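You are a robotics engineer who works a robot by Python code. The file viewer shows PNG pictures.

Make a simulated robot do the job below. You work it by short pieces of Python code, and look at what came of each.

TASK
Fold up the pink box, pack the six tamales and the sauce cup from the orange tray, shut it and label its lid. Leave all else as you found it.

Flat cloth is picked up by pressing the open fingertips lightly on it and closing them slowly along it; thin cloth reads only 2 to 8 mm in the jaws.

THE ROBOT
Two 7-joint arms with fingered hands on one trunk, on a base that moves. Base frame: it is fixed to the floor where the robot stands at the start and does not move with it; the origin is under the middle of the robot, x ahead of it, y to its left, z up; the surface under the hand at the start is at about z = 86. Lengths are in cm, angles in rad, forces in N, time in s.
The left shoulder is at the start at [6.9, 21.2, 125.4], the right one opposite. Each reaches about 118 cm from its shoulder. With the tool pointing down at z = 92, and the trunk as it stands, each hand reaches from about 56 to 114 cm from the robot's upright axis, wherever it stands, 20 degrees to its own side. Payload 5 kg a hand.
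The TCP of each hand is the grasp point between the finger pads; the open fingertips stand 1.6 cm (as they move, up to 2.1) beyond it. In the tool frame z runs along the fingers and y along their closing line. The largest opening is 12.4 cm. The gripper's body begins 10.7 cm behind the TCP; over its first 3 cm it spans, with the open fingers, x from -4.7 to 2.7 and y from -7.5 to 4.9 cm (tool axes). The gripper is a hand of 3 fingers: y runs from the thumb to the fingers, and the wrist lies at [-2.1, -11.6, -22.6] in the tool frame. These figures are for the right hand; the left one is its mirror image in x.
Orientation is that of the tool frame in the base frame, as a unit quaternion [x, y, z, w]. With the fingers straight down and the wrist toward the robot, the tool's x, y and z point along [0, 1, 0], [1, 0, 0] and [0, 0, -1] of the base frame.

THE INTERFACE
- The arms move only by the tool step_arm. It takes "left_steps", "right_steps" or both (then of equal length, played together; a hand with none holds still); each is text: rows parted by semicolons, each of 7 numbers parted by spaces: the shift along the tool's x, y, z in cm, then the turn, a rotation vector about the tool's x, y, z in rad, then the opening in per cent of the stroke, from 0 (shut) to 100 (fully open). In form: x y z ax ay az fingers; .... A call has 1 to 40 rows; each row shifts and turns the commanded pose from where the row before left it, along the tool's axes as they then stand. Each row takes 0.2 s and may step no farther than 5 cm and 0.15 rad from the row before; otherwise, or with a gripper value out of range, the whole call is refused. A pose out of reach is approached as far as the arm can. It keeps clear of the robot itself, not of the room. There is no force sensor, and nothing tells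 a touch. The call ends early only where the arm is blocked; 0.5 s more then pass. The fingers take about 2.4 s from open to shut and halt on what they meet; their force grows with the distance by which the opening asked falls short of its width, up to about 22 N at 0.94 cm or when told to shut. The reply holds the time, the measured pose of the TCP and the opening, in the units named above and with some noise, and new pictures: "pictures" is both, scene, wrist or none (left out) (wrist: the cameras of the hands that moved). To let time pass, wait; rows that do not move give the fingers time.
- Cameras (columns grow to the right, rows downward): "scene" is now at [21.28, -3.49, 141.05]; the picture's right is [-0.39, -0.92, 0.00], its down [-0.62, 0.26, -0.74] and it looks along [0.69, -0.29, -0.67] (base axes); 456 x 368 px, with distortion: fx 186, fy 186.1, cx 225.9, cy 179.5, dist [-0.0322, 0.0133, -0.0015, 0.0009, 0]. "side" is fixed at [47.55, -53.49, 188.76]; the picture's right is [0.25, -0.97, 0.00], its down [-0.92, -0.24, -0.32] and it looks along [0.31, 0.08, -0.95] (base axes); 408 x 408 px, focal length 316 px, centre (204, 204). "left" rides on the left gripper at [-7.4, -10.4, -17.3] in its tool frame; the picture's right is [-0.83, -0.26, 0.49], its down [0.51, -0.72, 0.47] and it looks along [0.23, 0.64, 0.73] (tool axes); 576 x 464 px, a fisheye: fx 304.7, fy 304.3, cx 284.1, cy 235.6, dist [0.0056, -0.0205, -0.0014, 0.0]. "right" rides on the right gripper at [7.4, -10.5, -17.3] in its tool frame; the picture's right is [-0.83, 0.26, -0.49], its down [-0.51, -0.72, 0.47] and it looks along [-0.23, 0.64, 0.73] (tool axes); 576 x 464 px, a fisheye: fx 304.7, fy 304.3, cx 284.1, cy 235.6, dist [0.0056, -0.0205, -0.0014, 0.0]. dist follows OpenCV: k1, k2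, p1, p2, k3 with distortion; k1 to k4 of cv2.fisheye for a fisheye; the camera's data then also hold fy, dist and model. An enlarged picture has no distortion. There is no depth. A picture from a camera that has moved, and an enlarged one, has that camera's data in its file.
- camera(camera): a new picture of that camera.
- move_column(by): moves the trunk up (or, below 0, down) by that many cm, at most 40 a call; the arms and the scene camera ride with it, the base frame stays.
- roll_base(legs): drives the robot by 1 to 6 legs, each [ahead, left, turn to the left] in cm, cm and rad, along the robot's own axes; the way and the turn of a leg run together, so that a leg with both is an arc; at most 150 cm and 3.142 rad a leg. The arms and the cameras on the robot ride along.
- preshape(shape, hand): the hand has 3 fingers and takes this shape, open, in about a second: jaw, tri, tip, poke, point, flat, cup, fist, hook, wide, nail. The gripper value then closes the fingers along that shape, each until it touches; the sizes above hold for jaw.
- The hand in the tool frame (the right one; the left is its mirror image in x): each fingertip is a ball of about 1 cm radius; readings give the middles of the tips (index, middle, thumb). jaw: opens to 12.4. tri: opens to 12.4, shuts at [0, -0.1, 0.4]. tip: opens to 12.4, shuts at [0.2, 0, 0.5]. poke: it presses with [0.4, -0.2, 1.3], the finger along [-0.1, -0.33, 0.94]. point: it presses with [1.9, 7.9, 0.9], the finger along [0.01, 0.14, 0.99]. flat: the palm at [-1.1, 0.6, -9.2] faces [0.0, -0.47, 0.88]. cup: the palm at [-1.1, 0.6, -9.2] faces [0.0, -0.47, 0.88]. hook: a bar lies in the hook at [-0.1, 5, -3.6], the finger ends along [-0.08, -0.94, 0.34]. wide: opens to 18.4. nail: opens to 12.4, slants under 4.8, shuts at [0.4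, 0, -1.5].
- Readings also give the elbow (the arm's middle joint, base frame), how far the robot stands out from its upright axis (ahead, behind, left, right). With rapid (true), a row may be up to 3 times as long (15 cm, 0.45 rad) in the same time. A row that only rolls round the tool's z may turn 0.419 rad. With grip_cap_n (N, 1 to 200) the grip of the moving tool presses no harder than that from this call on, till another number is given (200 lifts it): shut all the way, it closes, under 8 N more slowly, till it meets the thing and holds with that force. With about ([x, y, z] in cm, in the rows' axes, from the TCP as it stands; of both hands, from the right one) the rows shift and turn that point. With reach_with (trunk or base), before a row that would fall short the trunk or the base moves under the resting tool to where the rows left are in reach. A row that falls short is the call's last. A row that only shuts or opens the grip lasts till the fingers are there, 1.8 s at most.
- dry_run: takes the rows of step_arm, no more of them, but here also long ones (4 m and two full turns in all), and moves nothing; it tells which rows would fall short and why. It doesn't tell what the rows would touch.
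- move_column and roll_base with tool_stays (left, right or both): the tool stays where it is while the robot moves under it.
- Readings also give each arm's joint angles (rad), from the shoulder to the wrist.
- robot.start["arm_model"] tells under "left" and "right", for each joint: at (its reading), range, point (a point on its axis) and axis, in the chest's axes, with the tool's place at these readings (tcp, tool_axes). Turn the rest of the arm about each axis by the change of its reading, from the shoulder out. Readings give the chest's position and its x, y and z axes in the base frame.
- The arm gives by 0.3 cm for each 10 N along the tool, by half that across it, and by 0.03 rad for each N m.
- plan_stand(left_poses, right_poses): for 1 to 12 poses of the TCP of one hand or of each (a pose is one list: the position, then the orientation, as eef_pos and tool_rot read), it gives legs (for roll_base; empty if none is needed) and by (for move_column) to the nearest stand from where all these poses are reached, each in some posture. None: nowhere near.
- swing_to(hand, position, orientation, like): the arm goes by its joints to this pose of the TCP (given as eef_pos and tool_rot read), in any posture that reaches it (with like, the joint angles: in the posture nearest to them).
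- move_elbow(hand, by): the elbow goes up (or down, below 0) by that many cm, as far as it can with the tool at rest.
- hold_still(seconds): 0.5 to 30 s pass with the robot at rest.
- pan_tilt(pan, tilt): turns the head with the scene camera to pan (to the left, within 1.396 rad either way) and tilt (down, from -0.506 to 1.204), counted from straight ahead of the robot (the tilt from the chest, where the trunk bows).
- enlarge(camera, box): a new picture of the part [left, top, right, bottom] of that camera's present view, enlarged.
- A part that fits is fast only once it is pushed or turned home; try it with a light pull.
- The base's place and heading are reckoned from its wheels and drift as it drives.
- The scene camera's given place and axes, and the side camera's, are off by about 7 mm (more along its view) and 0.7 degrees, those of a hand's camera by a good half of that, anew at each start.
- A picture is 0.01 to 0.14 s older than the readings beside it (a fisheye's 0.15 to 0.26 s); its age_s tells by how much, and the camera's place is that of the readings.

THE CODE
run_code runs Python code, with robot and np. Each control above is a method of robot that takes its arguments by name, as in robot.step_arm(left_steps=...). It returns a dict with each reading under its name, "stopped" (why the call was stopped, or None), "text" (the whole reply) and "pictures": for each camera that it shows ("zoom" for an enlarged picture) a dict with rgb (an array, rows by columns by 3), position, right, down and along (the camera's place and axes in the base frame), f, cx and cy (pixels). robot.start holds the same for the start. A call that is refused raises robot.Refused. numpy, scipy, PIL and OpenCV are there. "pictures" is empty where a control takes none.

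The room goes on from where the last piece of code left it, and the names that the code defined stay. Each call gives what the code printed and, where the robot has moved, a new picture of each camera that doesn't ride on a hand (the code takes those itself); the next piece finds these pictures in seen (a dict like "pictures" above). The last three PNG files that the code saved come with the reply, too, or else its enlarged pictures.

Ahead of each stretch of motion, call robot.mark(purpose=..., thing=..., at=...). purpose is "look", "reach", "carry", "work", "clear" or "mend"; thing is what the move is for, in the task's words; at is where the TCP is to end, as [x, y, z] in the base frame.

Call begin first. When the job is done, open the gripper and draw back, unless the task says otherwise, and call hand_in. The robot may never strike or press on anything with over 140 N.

Request:
begin()

```text
The code runs in /workdir/runs/start0.
time: 0.0
left_eef_pos: [86.41, 1.52, 104.1]
left_tool_rot: [0.707, 0.707, 0.001, 0.0]
left_gripper_width: 12.35
left_shape: jaw
left_fingertips: [[-0.87, 7.1, 0.39], [1.56, 7.1, 0.51], [-0.04, -7.24, 0.2]]
left_joint angles: [1.442, 0.201, -0.637, 1.569, 0.363, -1.73, 0.632]
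left_elbow: [48.19, 28.58, 101.56]
right_eef_pos: [53.94, -50.87, 107.42]
right_tool_rot: [0.707, 0.707, -0.001, 0.0]
right_gripper_width: 12.34
right_shape: jaw
right_fingertips: [[0.88, 7.15, 0.39], [-1.59, 7.18, 0.51], [0.05, -7.17, 0.24]]
right_joint angles: [0.356, 2.548, -0.562, 2.208, 0.506, 0.023, 1.841]
right_elbow: [13.65, -49.81, 163.4]
trunk travel left (down, up): [-44.7, 11.6]
robot x, y, heading: [0.16, 0.01, -0.002]
stands out: [96.0, 26.0, 37.3, 61.7]
chest position: [5.04, 0.02, 126.35]
chest axes: [[0.8992, 0.0, -0.4375], [0.0, 1.0, 0.0], [0.4375, 0.0, 0.8992]]
head pan, tilt: [-0.398, 0.731]
at 0 s; pictures: scene, side
```

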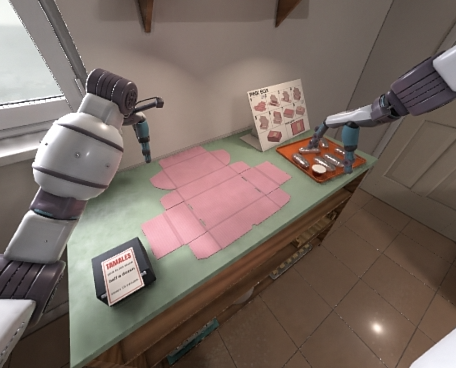

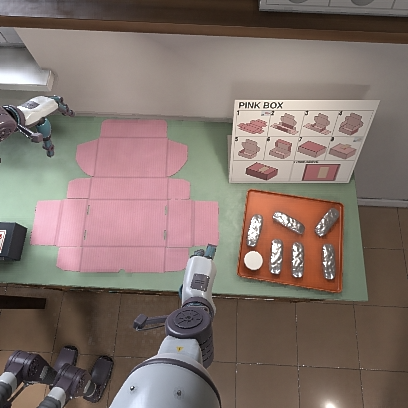

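```python
import numpy as np, cv2, json
from PIL import Image
print(robot.start.keys())
print(robot.start['arm_model'])
print({k:{a:b for a,b in v.items() if a!='rgb'} for k,v in robot.start['pictures'].items()})
def save(p,name,scale=1):
    im=Image.fromarray(p['rgb'] if isinstance(p,dict) else p)
    if scale!=1: im=im.resize((int(im.width*scale),int(im.height*scale)),Image.LANCZOS)
    im.save(name)
r=robot.enlarge(camera='side',box=[225,92,385,190]); z=r['pictures']['zoom']; print(z['rgb'].shape, {a:b for a,b in z.items() if a!='rgb'}); save(z,'card.png',2)
r=robot.enlarge(camera='side',box=[20,100,230,290]); zblank=r['pictures']['zoom']; save(zblank,'blank.png',2)
r=robot.enlarge(camera='scene',box=[80,225,170,315]); z=r['pictures']['zoom']; save(z,'label.png',2)
```

```text
dict_keys(['stopped', 'text', 'time', 'left_eef_pos', 'left_tool_rot', 'left_gripper_width', 'left_shape', 'left_fingertips', 'left_joint angles', 'left_elbow', 'right_eef_pos', 'right_tool_rot', 'right_gripper_width', 'right_shape', 'right_fingertips', 'right_joint angles', 'right_elbow', 'trunk travel left (down, up)', 'robot x, y, heading', 'stands out', 'chest position', 'chest axes', 'head pan, tilt', 'pictures', 'arm_model'])
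{'left': {'at': [1.44129, 0.20019, -0.6367, 1.56888, 0.36303, -1.72927, 0.63111], 'range': [[-1.15192, 2.96706], [-0.40143, 2.56563], [-2.56563, 2.56563], [0.03491, 2.51327], [-2.86234, 2.86234], [-2.00713, 2.00713], [-3.00197, 3.00197]], 'point': [[2.0, 12.79, 0.0], [2.0, 21.17, 0.0], [15.95, 24.03, -1.82], [49.28, 28.6, -3.24], [55.92, 21.09, 7.34], [62.62, 3.6, 30.82], [67.51, 3.61, 28.32]], 'axis': [[0.0, -1.0, 0.0], [0.1291, 0.0, 0.9916], [-0.9718, -0.1989, 0.1265], [0.0819, -0.788, -0.6102], [-0.2229, 0.5822, -0.7818], [-0.2684, -0.8077, -0.525], [-0.8902, -0.0003, 0.4556]], 'slides': [False, False, False, False, False, False, False], 'tcp': [82.88, 1.47, 15.59], 'tool_axes': [[-0.0005, 1.0, -0.0003], [0.8996, 0.0006, 0.4368], [0.4368, -0.0001, -0.8996]]}, 'right': {'at': [0.35692, 2.54748, -0.56182, 2.20871, 0.50702, 0.02217, 1.84115], 'range': [[-1.15192, 2.96706], [-0.40143, 2.56563], [-2.56563, 2.56563], [0.03491, 2.51327], [-2.86234, 2.86234], [-2.00713, 2.00713], [-3.00197, 3.00197]], 'point': [[2.0, -12.8, 0.0], [2.0, -21.17, 0.0], [-2.16, -29.21, 11.14], [-8.63, -49.54, 37.2], [5.07, -52.4, 33.13], [31.89, -53.04, 19.64], [36.79, -53.04, 17.13]], 'axis': [[0.0, -1.0, 0.0], [-0.937, 0.0, -0.3494], [-0.2895, -0.5597, 0.7765], [0.3337, 0.7013, 0.63], [0.8931, -0.0214, -0.4493], [0.4382, 0.2671, 0.8583], [0.8906, 0.0, -0.4547]], 'slides': [False, False, False, False, False, False, False], 'tcp': [52.17, -50.9, 4.43], 'tool_axes': [[0.0, 1.0, 0.0], [0.8991, 0.0, 0.4377], [0.4377, 0.0, -0.8991]]}}
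{'scene': {'position': array([ 21.28,  -3.49, 141.05]), 'right': array([-0.3881, -0.9216,  0.    ]), 'down': array([-0.6153,  0.2591, -0.7445]), 'along': array([ 0.6861, -0.2889, -0.6677]), 'f': 186.0, 'cx': 225.9, 'cy': 179.5, 'fy': 186.1, 'dist': array([-0.0322,  0.0133, -0.0015,  0.0009,  0.    ]), 'model': 'radial', 'age_s': 0.026}, 'right': {'position': array([ 43.51, -43.47, 124.67]), 'right': array([ 0.262 , -0.8293,  0.4936]), 'down': array([-0.7203, -0.5085, -0.4719]), 'along': array([ 0.6423, -0.2318, -0.7306]), 'f': 304.7, 'cx': 284.1, 'cy': 235.6, 'fy': 304.3, 'dist': array([ 0.0056, -0.0205, -0.0014,  0.    ]), 'model': 'fisheye', 'age_s': 0.223}, 'left': {'position': array([ 75.87,  -5.93, 121.27]), 'right': array([-0.2635, -0.8296, -0.4924]), 'down': array([-0.7218,  0.5081, -0.47  ]), 'along': array([ 0.64  ,  0.2316, -0.7326]), 'f': 304.7, 'cx': 284.1, 'cy': 235.6, 'fy': 304.3, 'dist': array([ 0.0056, -0.0205, -0.0014,  0.    ]), 'model': 'fisheye', 'age_s': 0.213}, 'side': {'position': array([ 47.55, -53.49, 188.76]), 'right': array([ 0.2499, -0.9683,  0.    ]), 'down': array([-0.9173, -0.2367, -0.3202]), 'along': array([ 0.3101,  0.08  , -0.9473]), 'f': 315.9, 'cx': 204.0, 'cy': 204.0, 'age_s': 0.046}}
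(408, 408, 3) {'position': array([ 47.55, -53.49, 188.76]), 'right': array([ 0.2499, -0.9683,  0.    ]), 'down': array([-0.9173, -0.2367, -0.3202]), 'along': array([ 0.3101,  0.08  , -0.9473]), 'f': 805.6, 'cx': -53.5, 'cy': 364.6, 'age_s': 0.046}
at 0 s; pictures: card.png, blank.png, label.png
```

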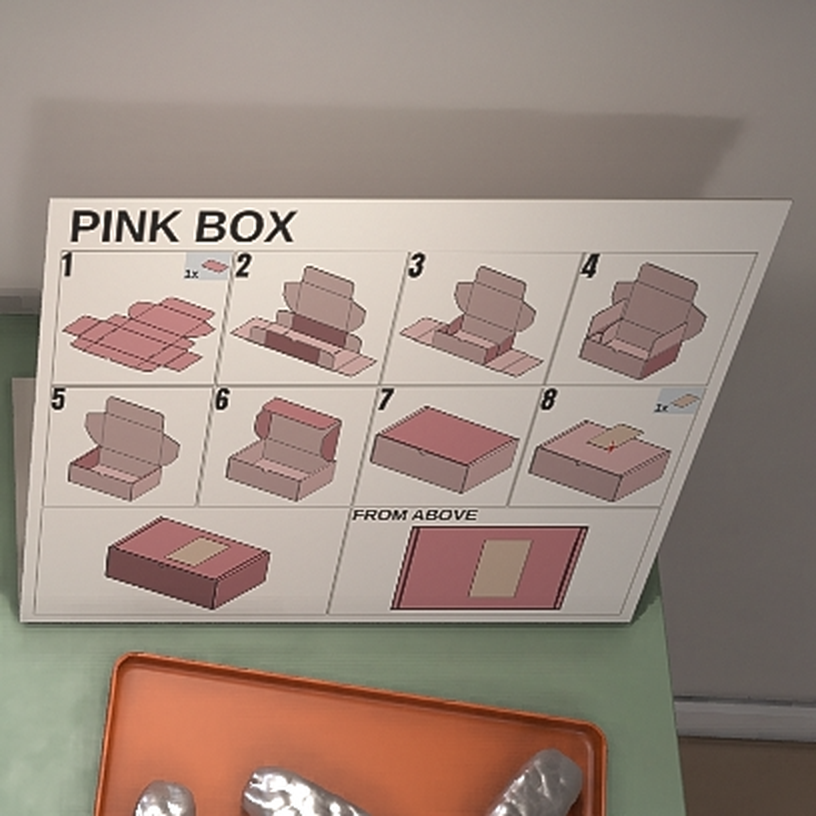

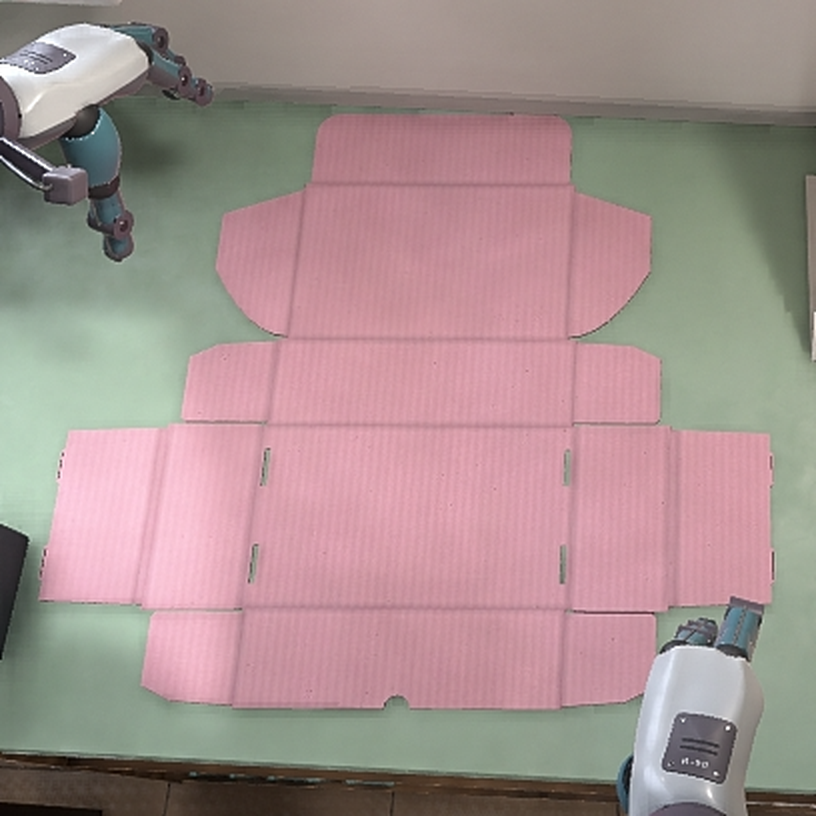

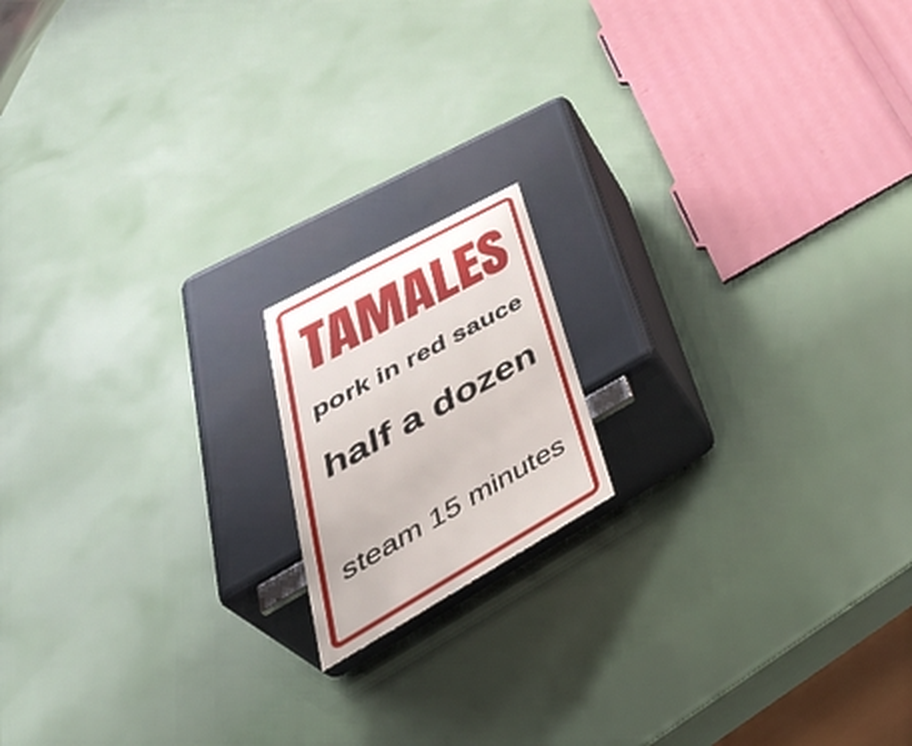

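```python
ims=[]
for b in [[232,106,302,176],[300,106,370,176]]:
    r=robot.enlarge(camera='side',box=b); ims.append(r['pictures']['zoom']['rgb'])
save(np.hstack(ims),'card2.png',2)
ims=[]
for b in [[245,78,312,145]]:
    r=robot.enlarge(camera='scene',box=b); ims.append(r['pictures']['zoom']['rgb'])
save(np.hstack(ims),'card3.png',2)
L=robot.camera(camera='left')['pictures']['left'];R=robot.camera(camera='right')['pictures']['right']
save(np.hstack([L['rgb'],R['rgb']]),'hands.png',1.5)
```

```text
at 0 s; pictures: card2.png, card3.png, hands.png
```

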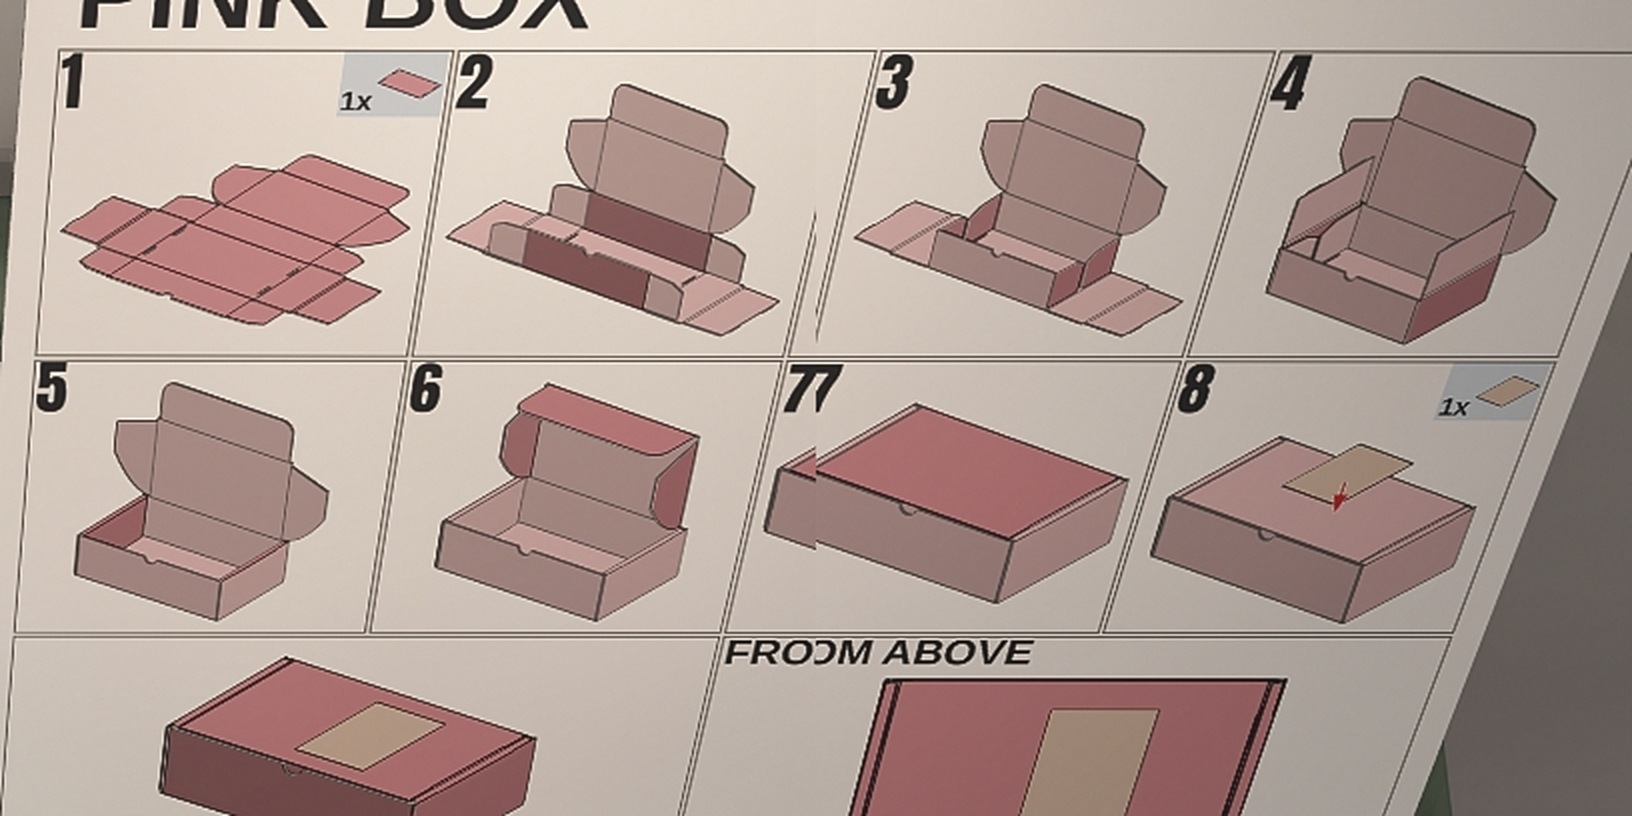

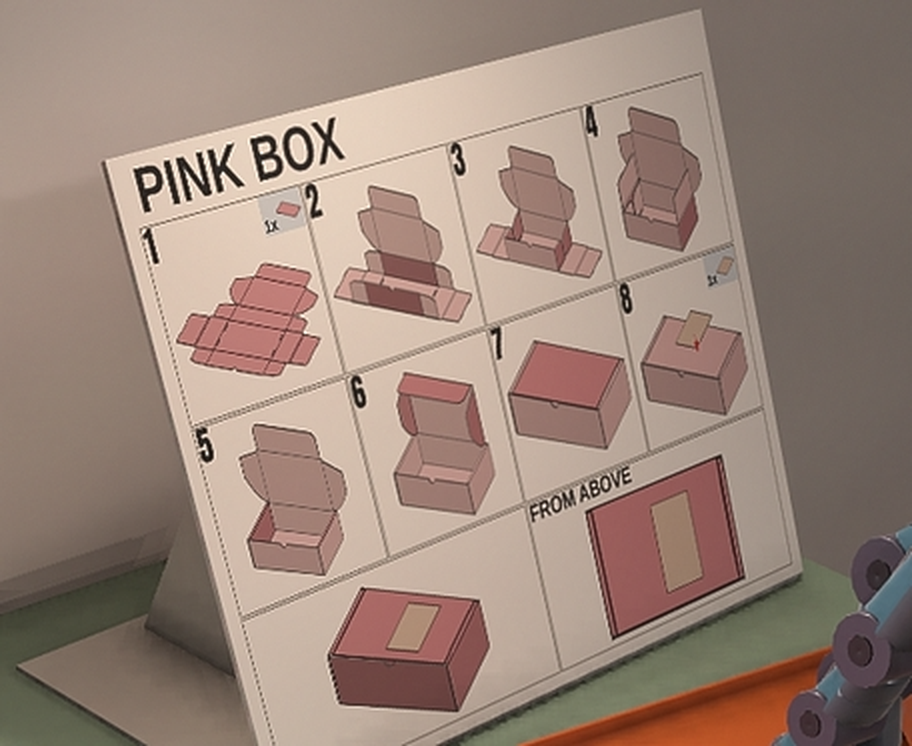

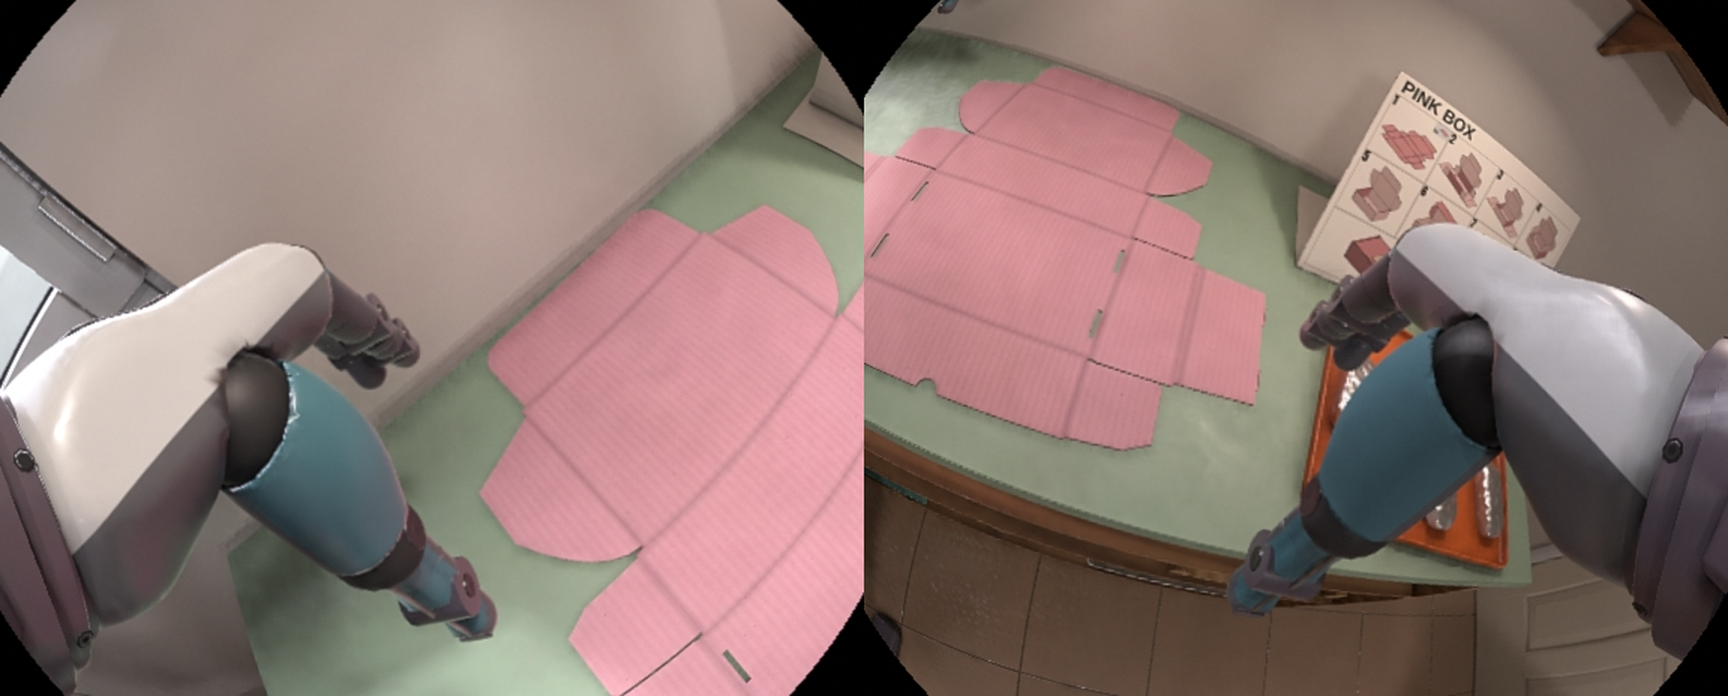

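```python
from scipy.spatial.transform import Rotation as Rot
np.set_printoptions(precision=2,suppress=True,linewidth=160)
def proj(c,P):
    P=np.atleast_2d(np.array(P,float))-c['position']
    x=P@c['right'];y=P@c['down'];z=P@c['along']
    fy=c.get('fy',c['f']); m=c.get('model')
    if m=='fisheye':
        r=np.hypot(x,y)+1e-9; th=np.arctan2(r,z); k=c['dist']
        td=th*(1+k[0]*th**2+k[1]*th**4+k[2]*th**6+k[3]*th**8)
        u=td*x/r; v=td*y/r
    else:
        u=x/z;v=y/z
        if m=='radial':
            k1,k2,p1,p2,k3=c['dist'];r2=u*u+v*v;s=1+k1*r2+k2*r2**2+k3*r2**3
            u,v=u*s+2*p1*u*v+p2*(r2+2*u*u), v*s+p1*(r2+2*v*v)+2*p2*u*v
    return np.stack([c['f']*u+c['cx'],fy*v+c['cy']],1)
def ray(c,px):
    fy=c.get('fy',c['f']); m=c.get('model')
    K=np.array([[c['f'],0,c['cx']],[0,fy,c['cy']],[0,0,1.]])
    p=np.array(px,float).reshape(1,1,2)
    if m=='fisheye': u,v=cv2.fisheye.undistortPoints(p,K,np.array(c['dist'],float)).ravel()
    elif m=='radial': u,v=cv2.undistortPoints(p,K,np.array(c['dist'],float)).ravel()
    else: u,v=(px[0]-c['cx'])/c['f'],(px[1]-c['cy'])/fy
    d=u*c['right']+v*c['down']+c['along']; return d/np.linalg.norm(d)
def onz(c,px,z):
    d=ray(c,px); return c['position']+d*(z-c['position'][2])/d[2]
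def tri(*obs):
    A=np.zeros((3,3));b=np.zeros(3)
    for c,px in obs:
        d=ray(c,px);M=np.eye(3)-np.outer(d,d);A+=M;b+=M@c['position']
    X=np.linalg.solve(A,b)
    return X,[float(np.linalg.norm(np.cross(X-c['position'],ray(c,px)))) for c,px in obs]
def zoom(cam,box):
    return robot.enlarge(camera=cam,box=[float(b) for b in box])['pictures']['zoom']
def ortho(c,O,ex,ey,xr,yr,s=12):
    xs=np.arange(xr[0],xr[1],1/s); ys=np.arange(yr[1],yr[0],-1/s)
    X,Y=np.meshgrid(xs,ys); P=O+X.reshape(-1,1)*ex+Y.reshape(-1,1)*ey
    uv=proj(c,P).astype(np.float32).reshape(X.shape+(2,))
    return cv2.remap(c['rgb'],uv[...,0]-0.5,uv[...,1]-0.5,cv2.INTER_CUBIC)
zs=zoom('scene',[130,130,305,275]); save(zs,'a.png',2)
zr=zoom('right',[0,30,290,310]); save(zr,'b.png',2)
# rough corner estimates
for n,p in dict(BL=(268,423),BR=(573,423),FL=(243,609),FR=(566,610)).items():
    print(n,onz(zblank,np.array(p)/2,86.2))
```

```text
BL [73.03 -5.98 86.2 ]
BR [ 79.79 -32.17  86.2 ]
FL [56.87 -9.98 86.2 ]
FR [ 63.59 -36.38  86.2 ]
at 0 s; pictures: a.png, b.png
```

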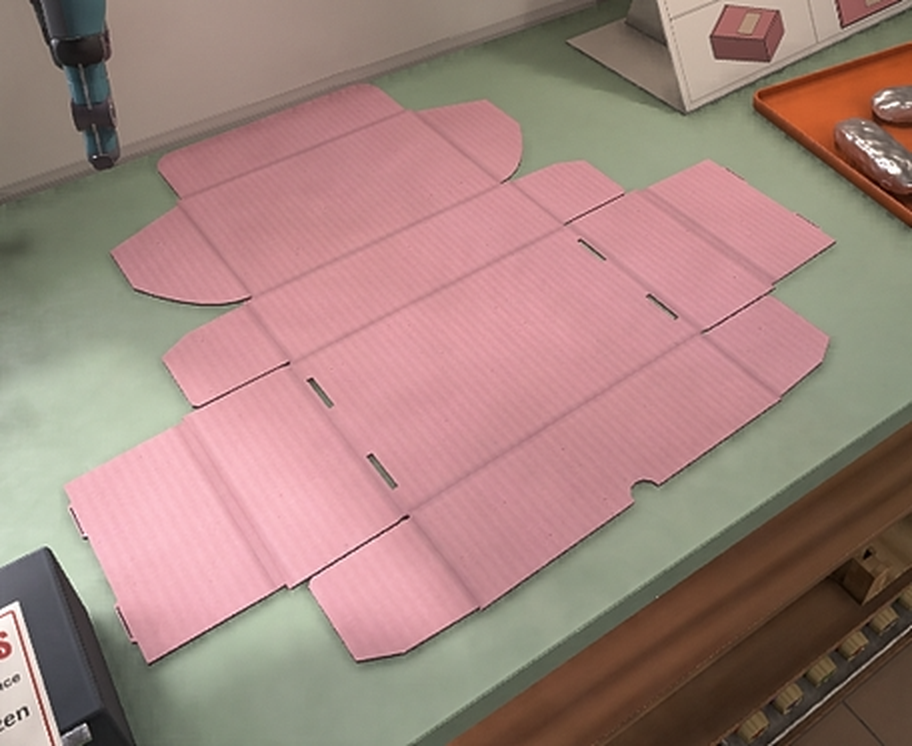

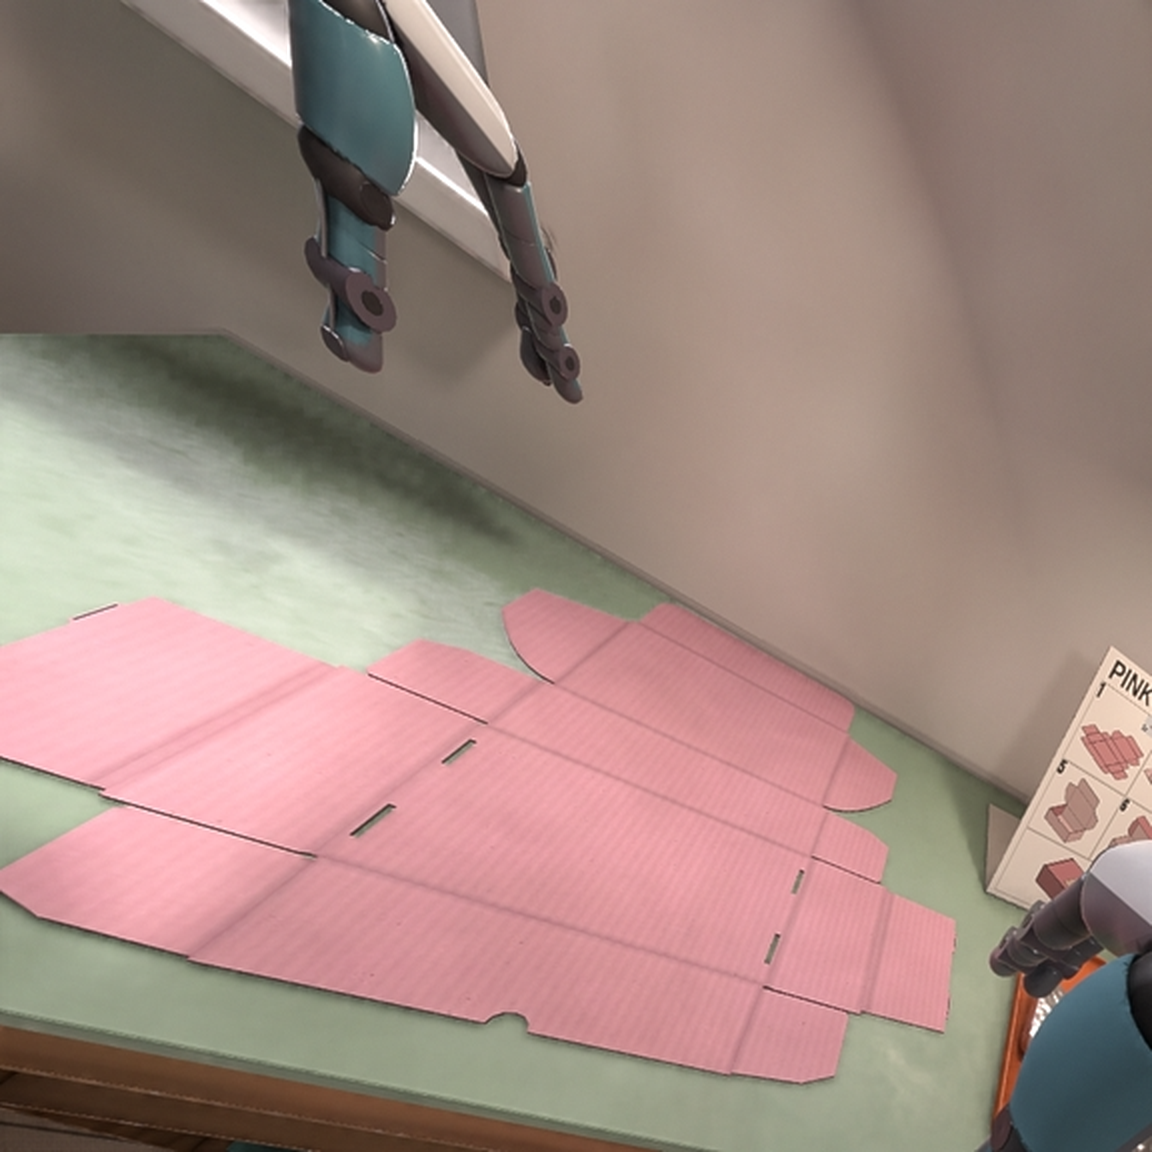

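```python
h=lambda *p: np.array(p)/2
obs={'slotBL':[(zblank,h(265.5,467)),(zs,h(320,392)),(zr,h(459,751.5))],
'slotFL':[(zblank,h(253.5,563)),(zs,h(382,471)),(zr,h(373.5,820.5))],
'slotBR':[(zblank,h(567.5,467)),(zs,h(592,249.5)),(zr,h(798,882))],
'slotFR':[(zblank,h(563,564)),(zs,h(662,306)),(zr,h(773,948))],
'Rfar':[(zblank,h(770,434)),(zs,h(710,160)),(zr,h(954,918))],
'Rnear':[(zblank,h(772,604)),(zs,h(835,241)),(zr,h(945,1032))]}
for k,o in obs.items():
    print(k,tri(*o),[onz(c,p,86.2) for c,p in o])
th=np.arctan2(6.74,26.3)
ex=np.array([np.sin(th),-np.cos(th),0]);ey=np.array([np.cos(th),np.sin(th),0]);ez=np.array([0,0,1.])
O=np.array([68.3,-21.1,86.2]);print(th)
def grid(im,xr,yr,s,step=5):
    im=im.copy()
    for x in range(int(np.ceil(xr[0]/step))*step,int(xr[1]),step):
        px=int((x-xr[0])*s);cv2.line(im,(px,0),(px,12),(255,255,0),1);cv2.putText(im,str(x),(px-8,24),0,0.4,(255,255,0),1)
        for y in range(int(np.ceil(yr[0]/step))*step,int(yr[1]),step):
            py=int((yr[1]-y)*s);cv2.drawMarker(im,(px,py),(0,0,255),cv2.MARKER_CROSS,5,1)
    for y in range(int(np.ceil(yr[0]/step))*step,int(yr[1]),step):
        py=int((yr[1]-y)*s);cv2.putText(im,str(y),(2,py+4),0,0.4,(255,255,0),1)
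    return im
save(grid(ortho(zblank,O,ex,ey,(-36,36),(-26,46),16),(-36,36),(-26,46),16),'o1.png')
side0=robot.camera(camera='side')['pictures']['side']
save(grid(ortho(side0,O,ex,ey,(-50,85),(-40,55),10),(-50,85),(-40,55),10,10),'o2.png')
sc0=robot.camera(camera='scene')['pictures']['scene']
save(grid(ortho(sc0,O,ex,ey,(-75,60),(-40,55),10),(-75,60),(-40,55),10,10),'o3.png')
```

```text
slotBL (array([68.8 , -8.25, 86.5 ]), [0.8160485459726327, 0.6520462932879657, 0.29778200879156536]) [array([69.13, -7.25, 86.2 ]), array([68.48, -8.74, 86.2 ]), array([69.1, -8.3, 86.2])]
slotFL (array([ 60.47, -10.37,  86.36]), [0.8820228556696152, 0.7537892778780048, 0.32018237773071767]) [array([60.81, -9.38, 86.2 ]), array([ 59.94, -10.89,  86.2 ]), array([ 60.7 , -10.54,  86.2 ])]
slotBR (array([ 74.85, -33.88,  87.18]), [0.9715737172268392, 0.8580353831902994, 0.2390172424423338]) [array([ 75.74, -32.87,  86.2 ]), array([ 74.9 , -34.78,  86.2 ]), array([ 75.74, -33.86,  86.2 ])]
slotFR (array([ 66.56, -35.97,  87.26]), [0.9388803454386578, 0.918066022267358, 0.3501669390708889]) [array([ 67.33, -34.99,  86.2 ]), array([ 66.45, -36.9 ,  86.2 ]), array([ 67.47, -36.02,  86.2 ])]
Rfar (array([ 81.86, -49.85,  87.64]), [0.8766443834402134, 1.130247912329787, 0.26487797371445604]) [array([ 83.15, -49.33,  86.2 ]), array([ 82.18, -51.41,  86.2 ]), array([ 83.65, -49.94,  86.2 ])]
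Rnear (array([ 67.5 , -53.6 ,  87.61]), [0.8160400927623014, 1.0106847586832226, 0.3029024975363427]) [array([ 68.43, -53.08,  86.2 ]), array([ 67.57, -55.08,  86.2 ]), array([ 68.77, -54.11,  86.2 ])]
0.25087461052993015
at 0 s; pictures: o1.png, o2.png, o3.png
```

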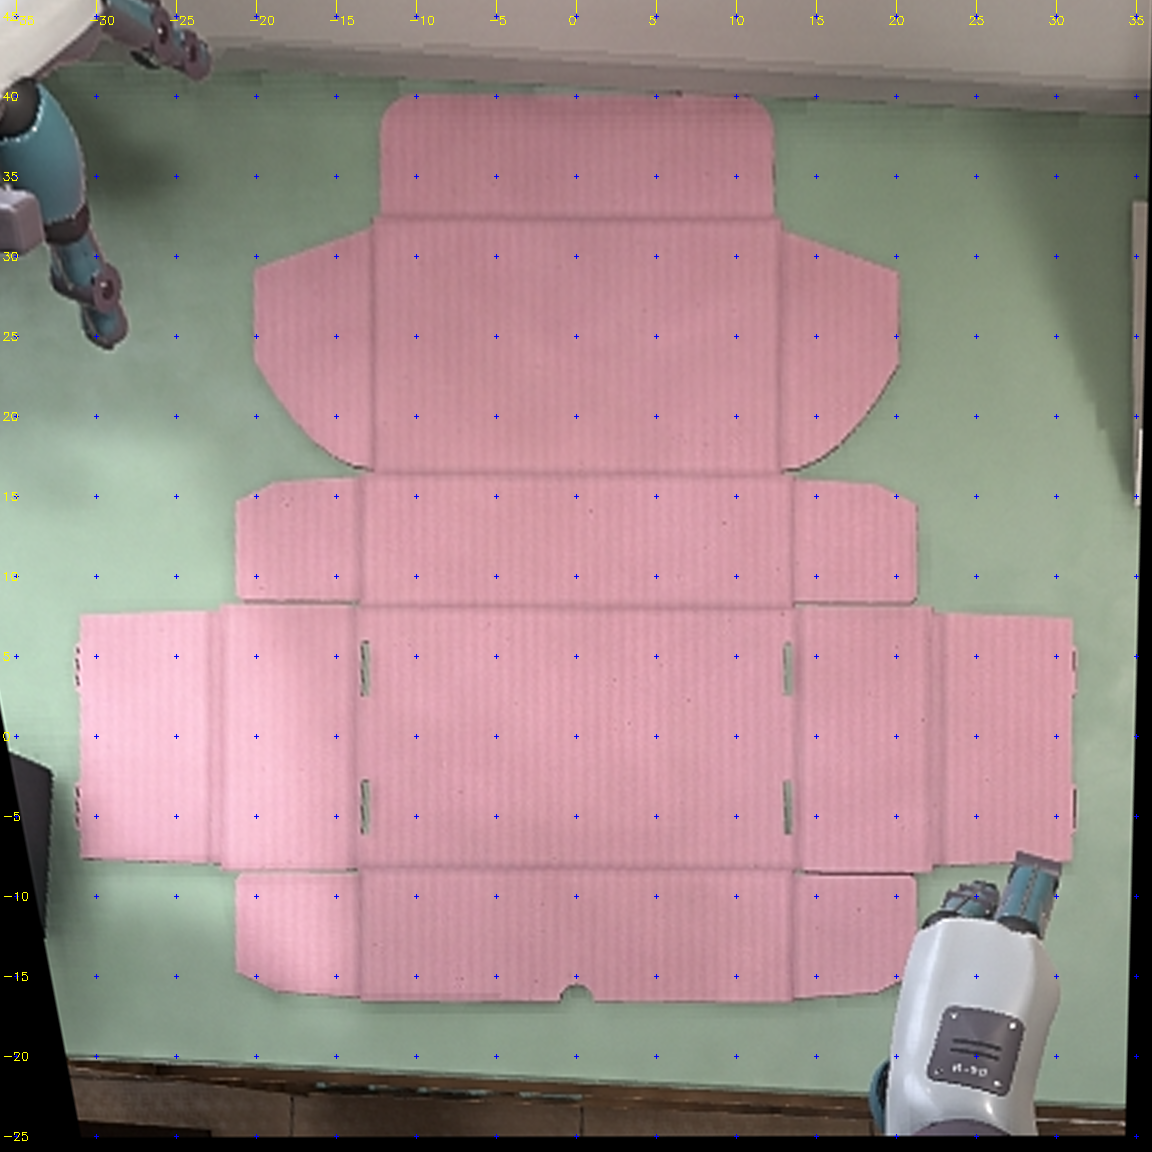

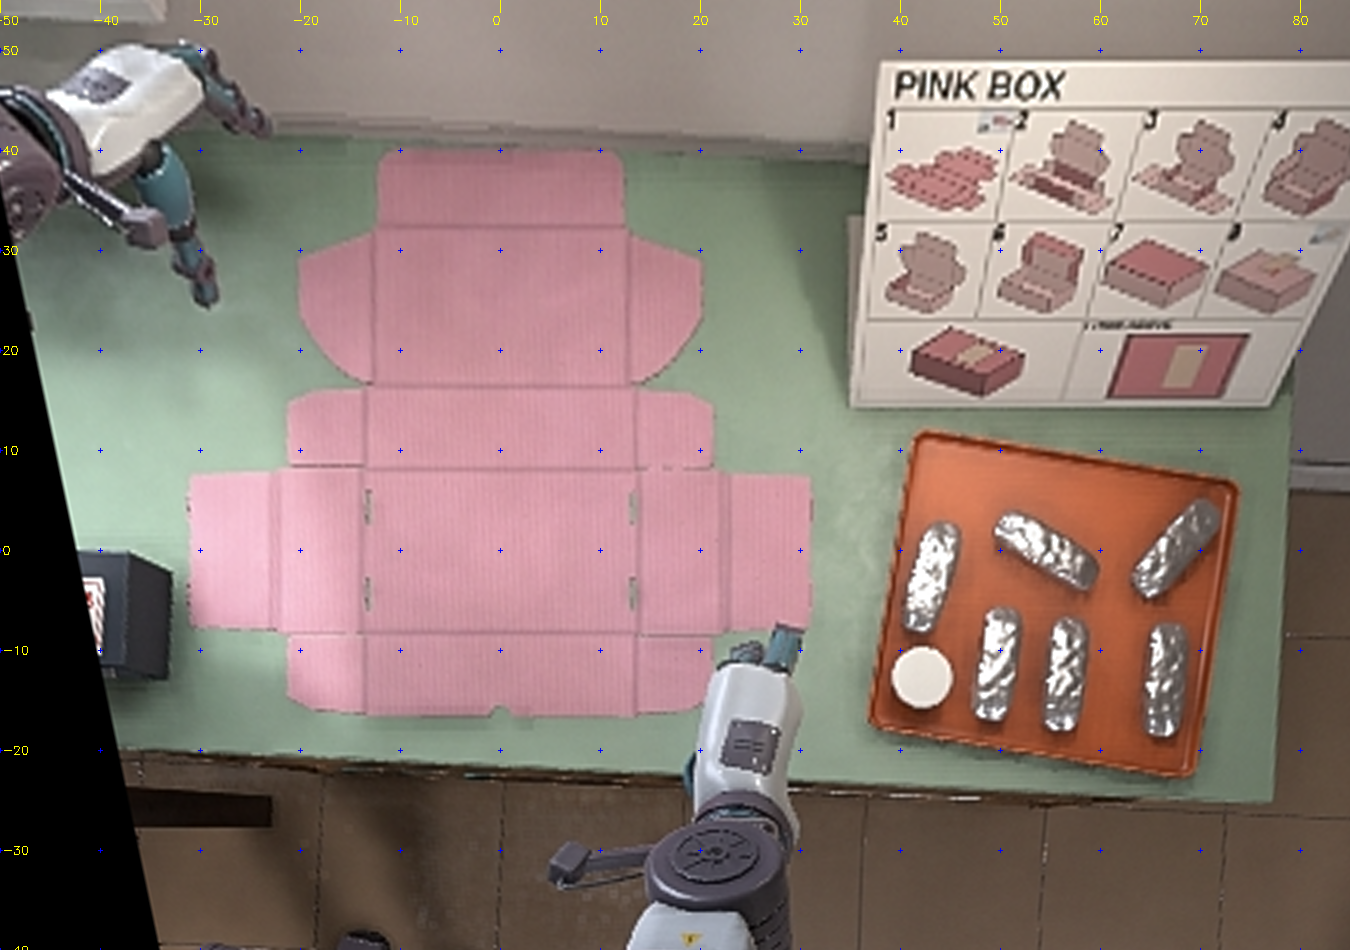

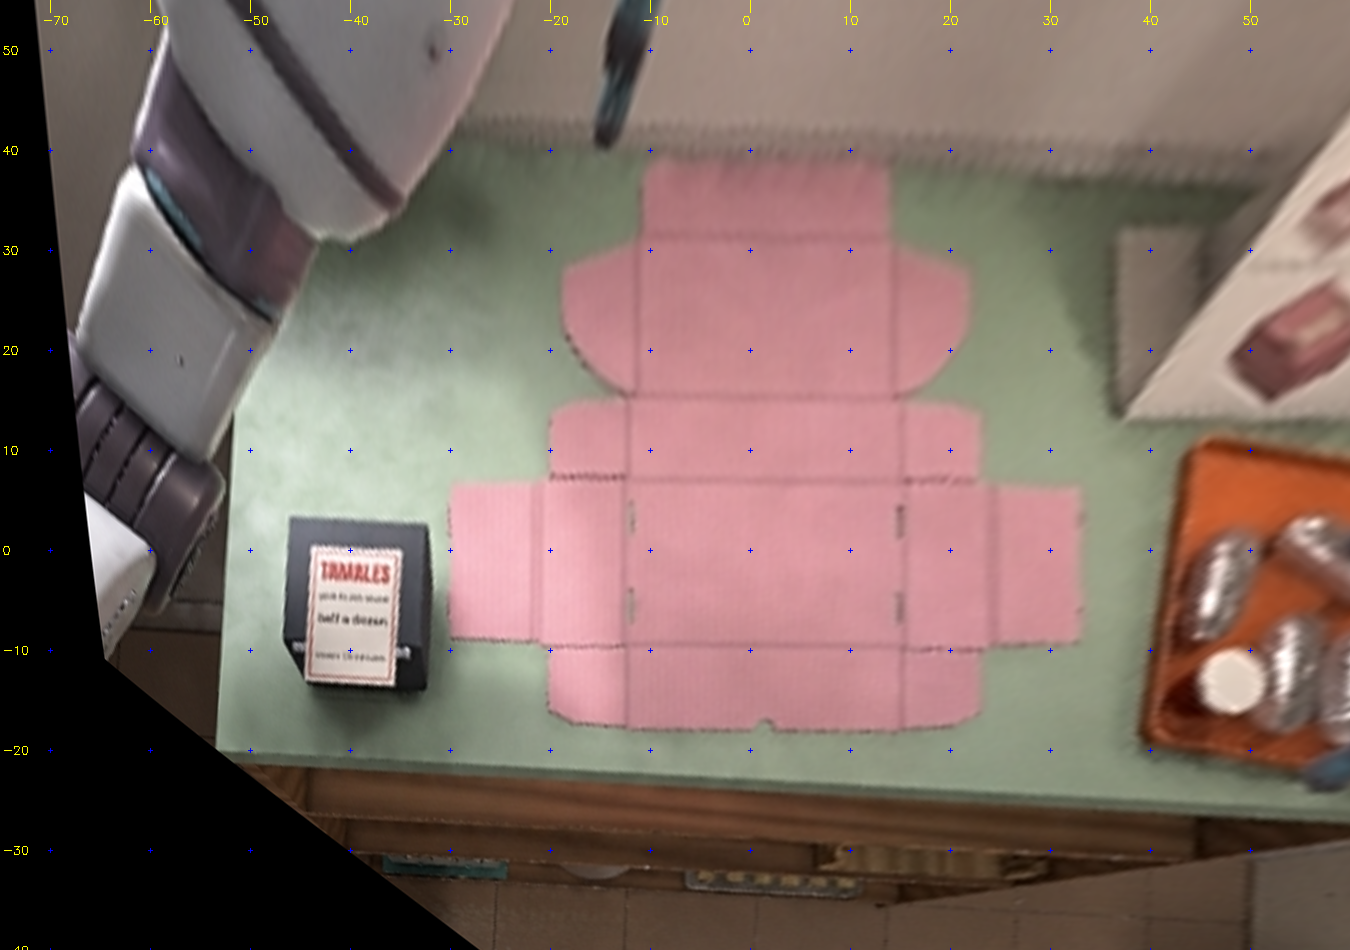

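```python
a=zoom('scene',[135,215,215,265]);b=zoom('scene',[145,155,205,200]);
save(np.hstack([a['rgb'],b['rgb']]),'a.png',2)
a=zoom('right',[140,230,220,310]);b=zoom('right',[200,200,280,280]);
save(np.hstack([a['rgb'],b['rgb']]),'b.png',1.5)
a=zoom('left',[190,160,300,270]);b=zoom('left',[240,330,350,440]);
save(np.hstack([a['rgb'],b['rgb']]),'c.png',1.5)
```

```text
at 0 s; pictures: a.png, b.png, c.png
```

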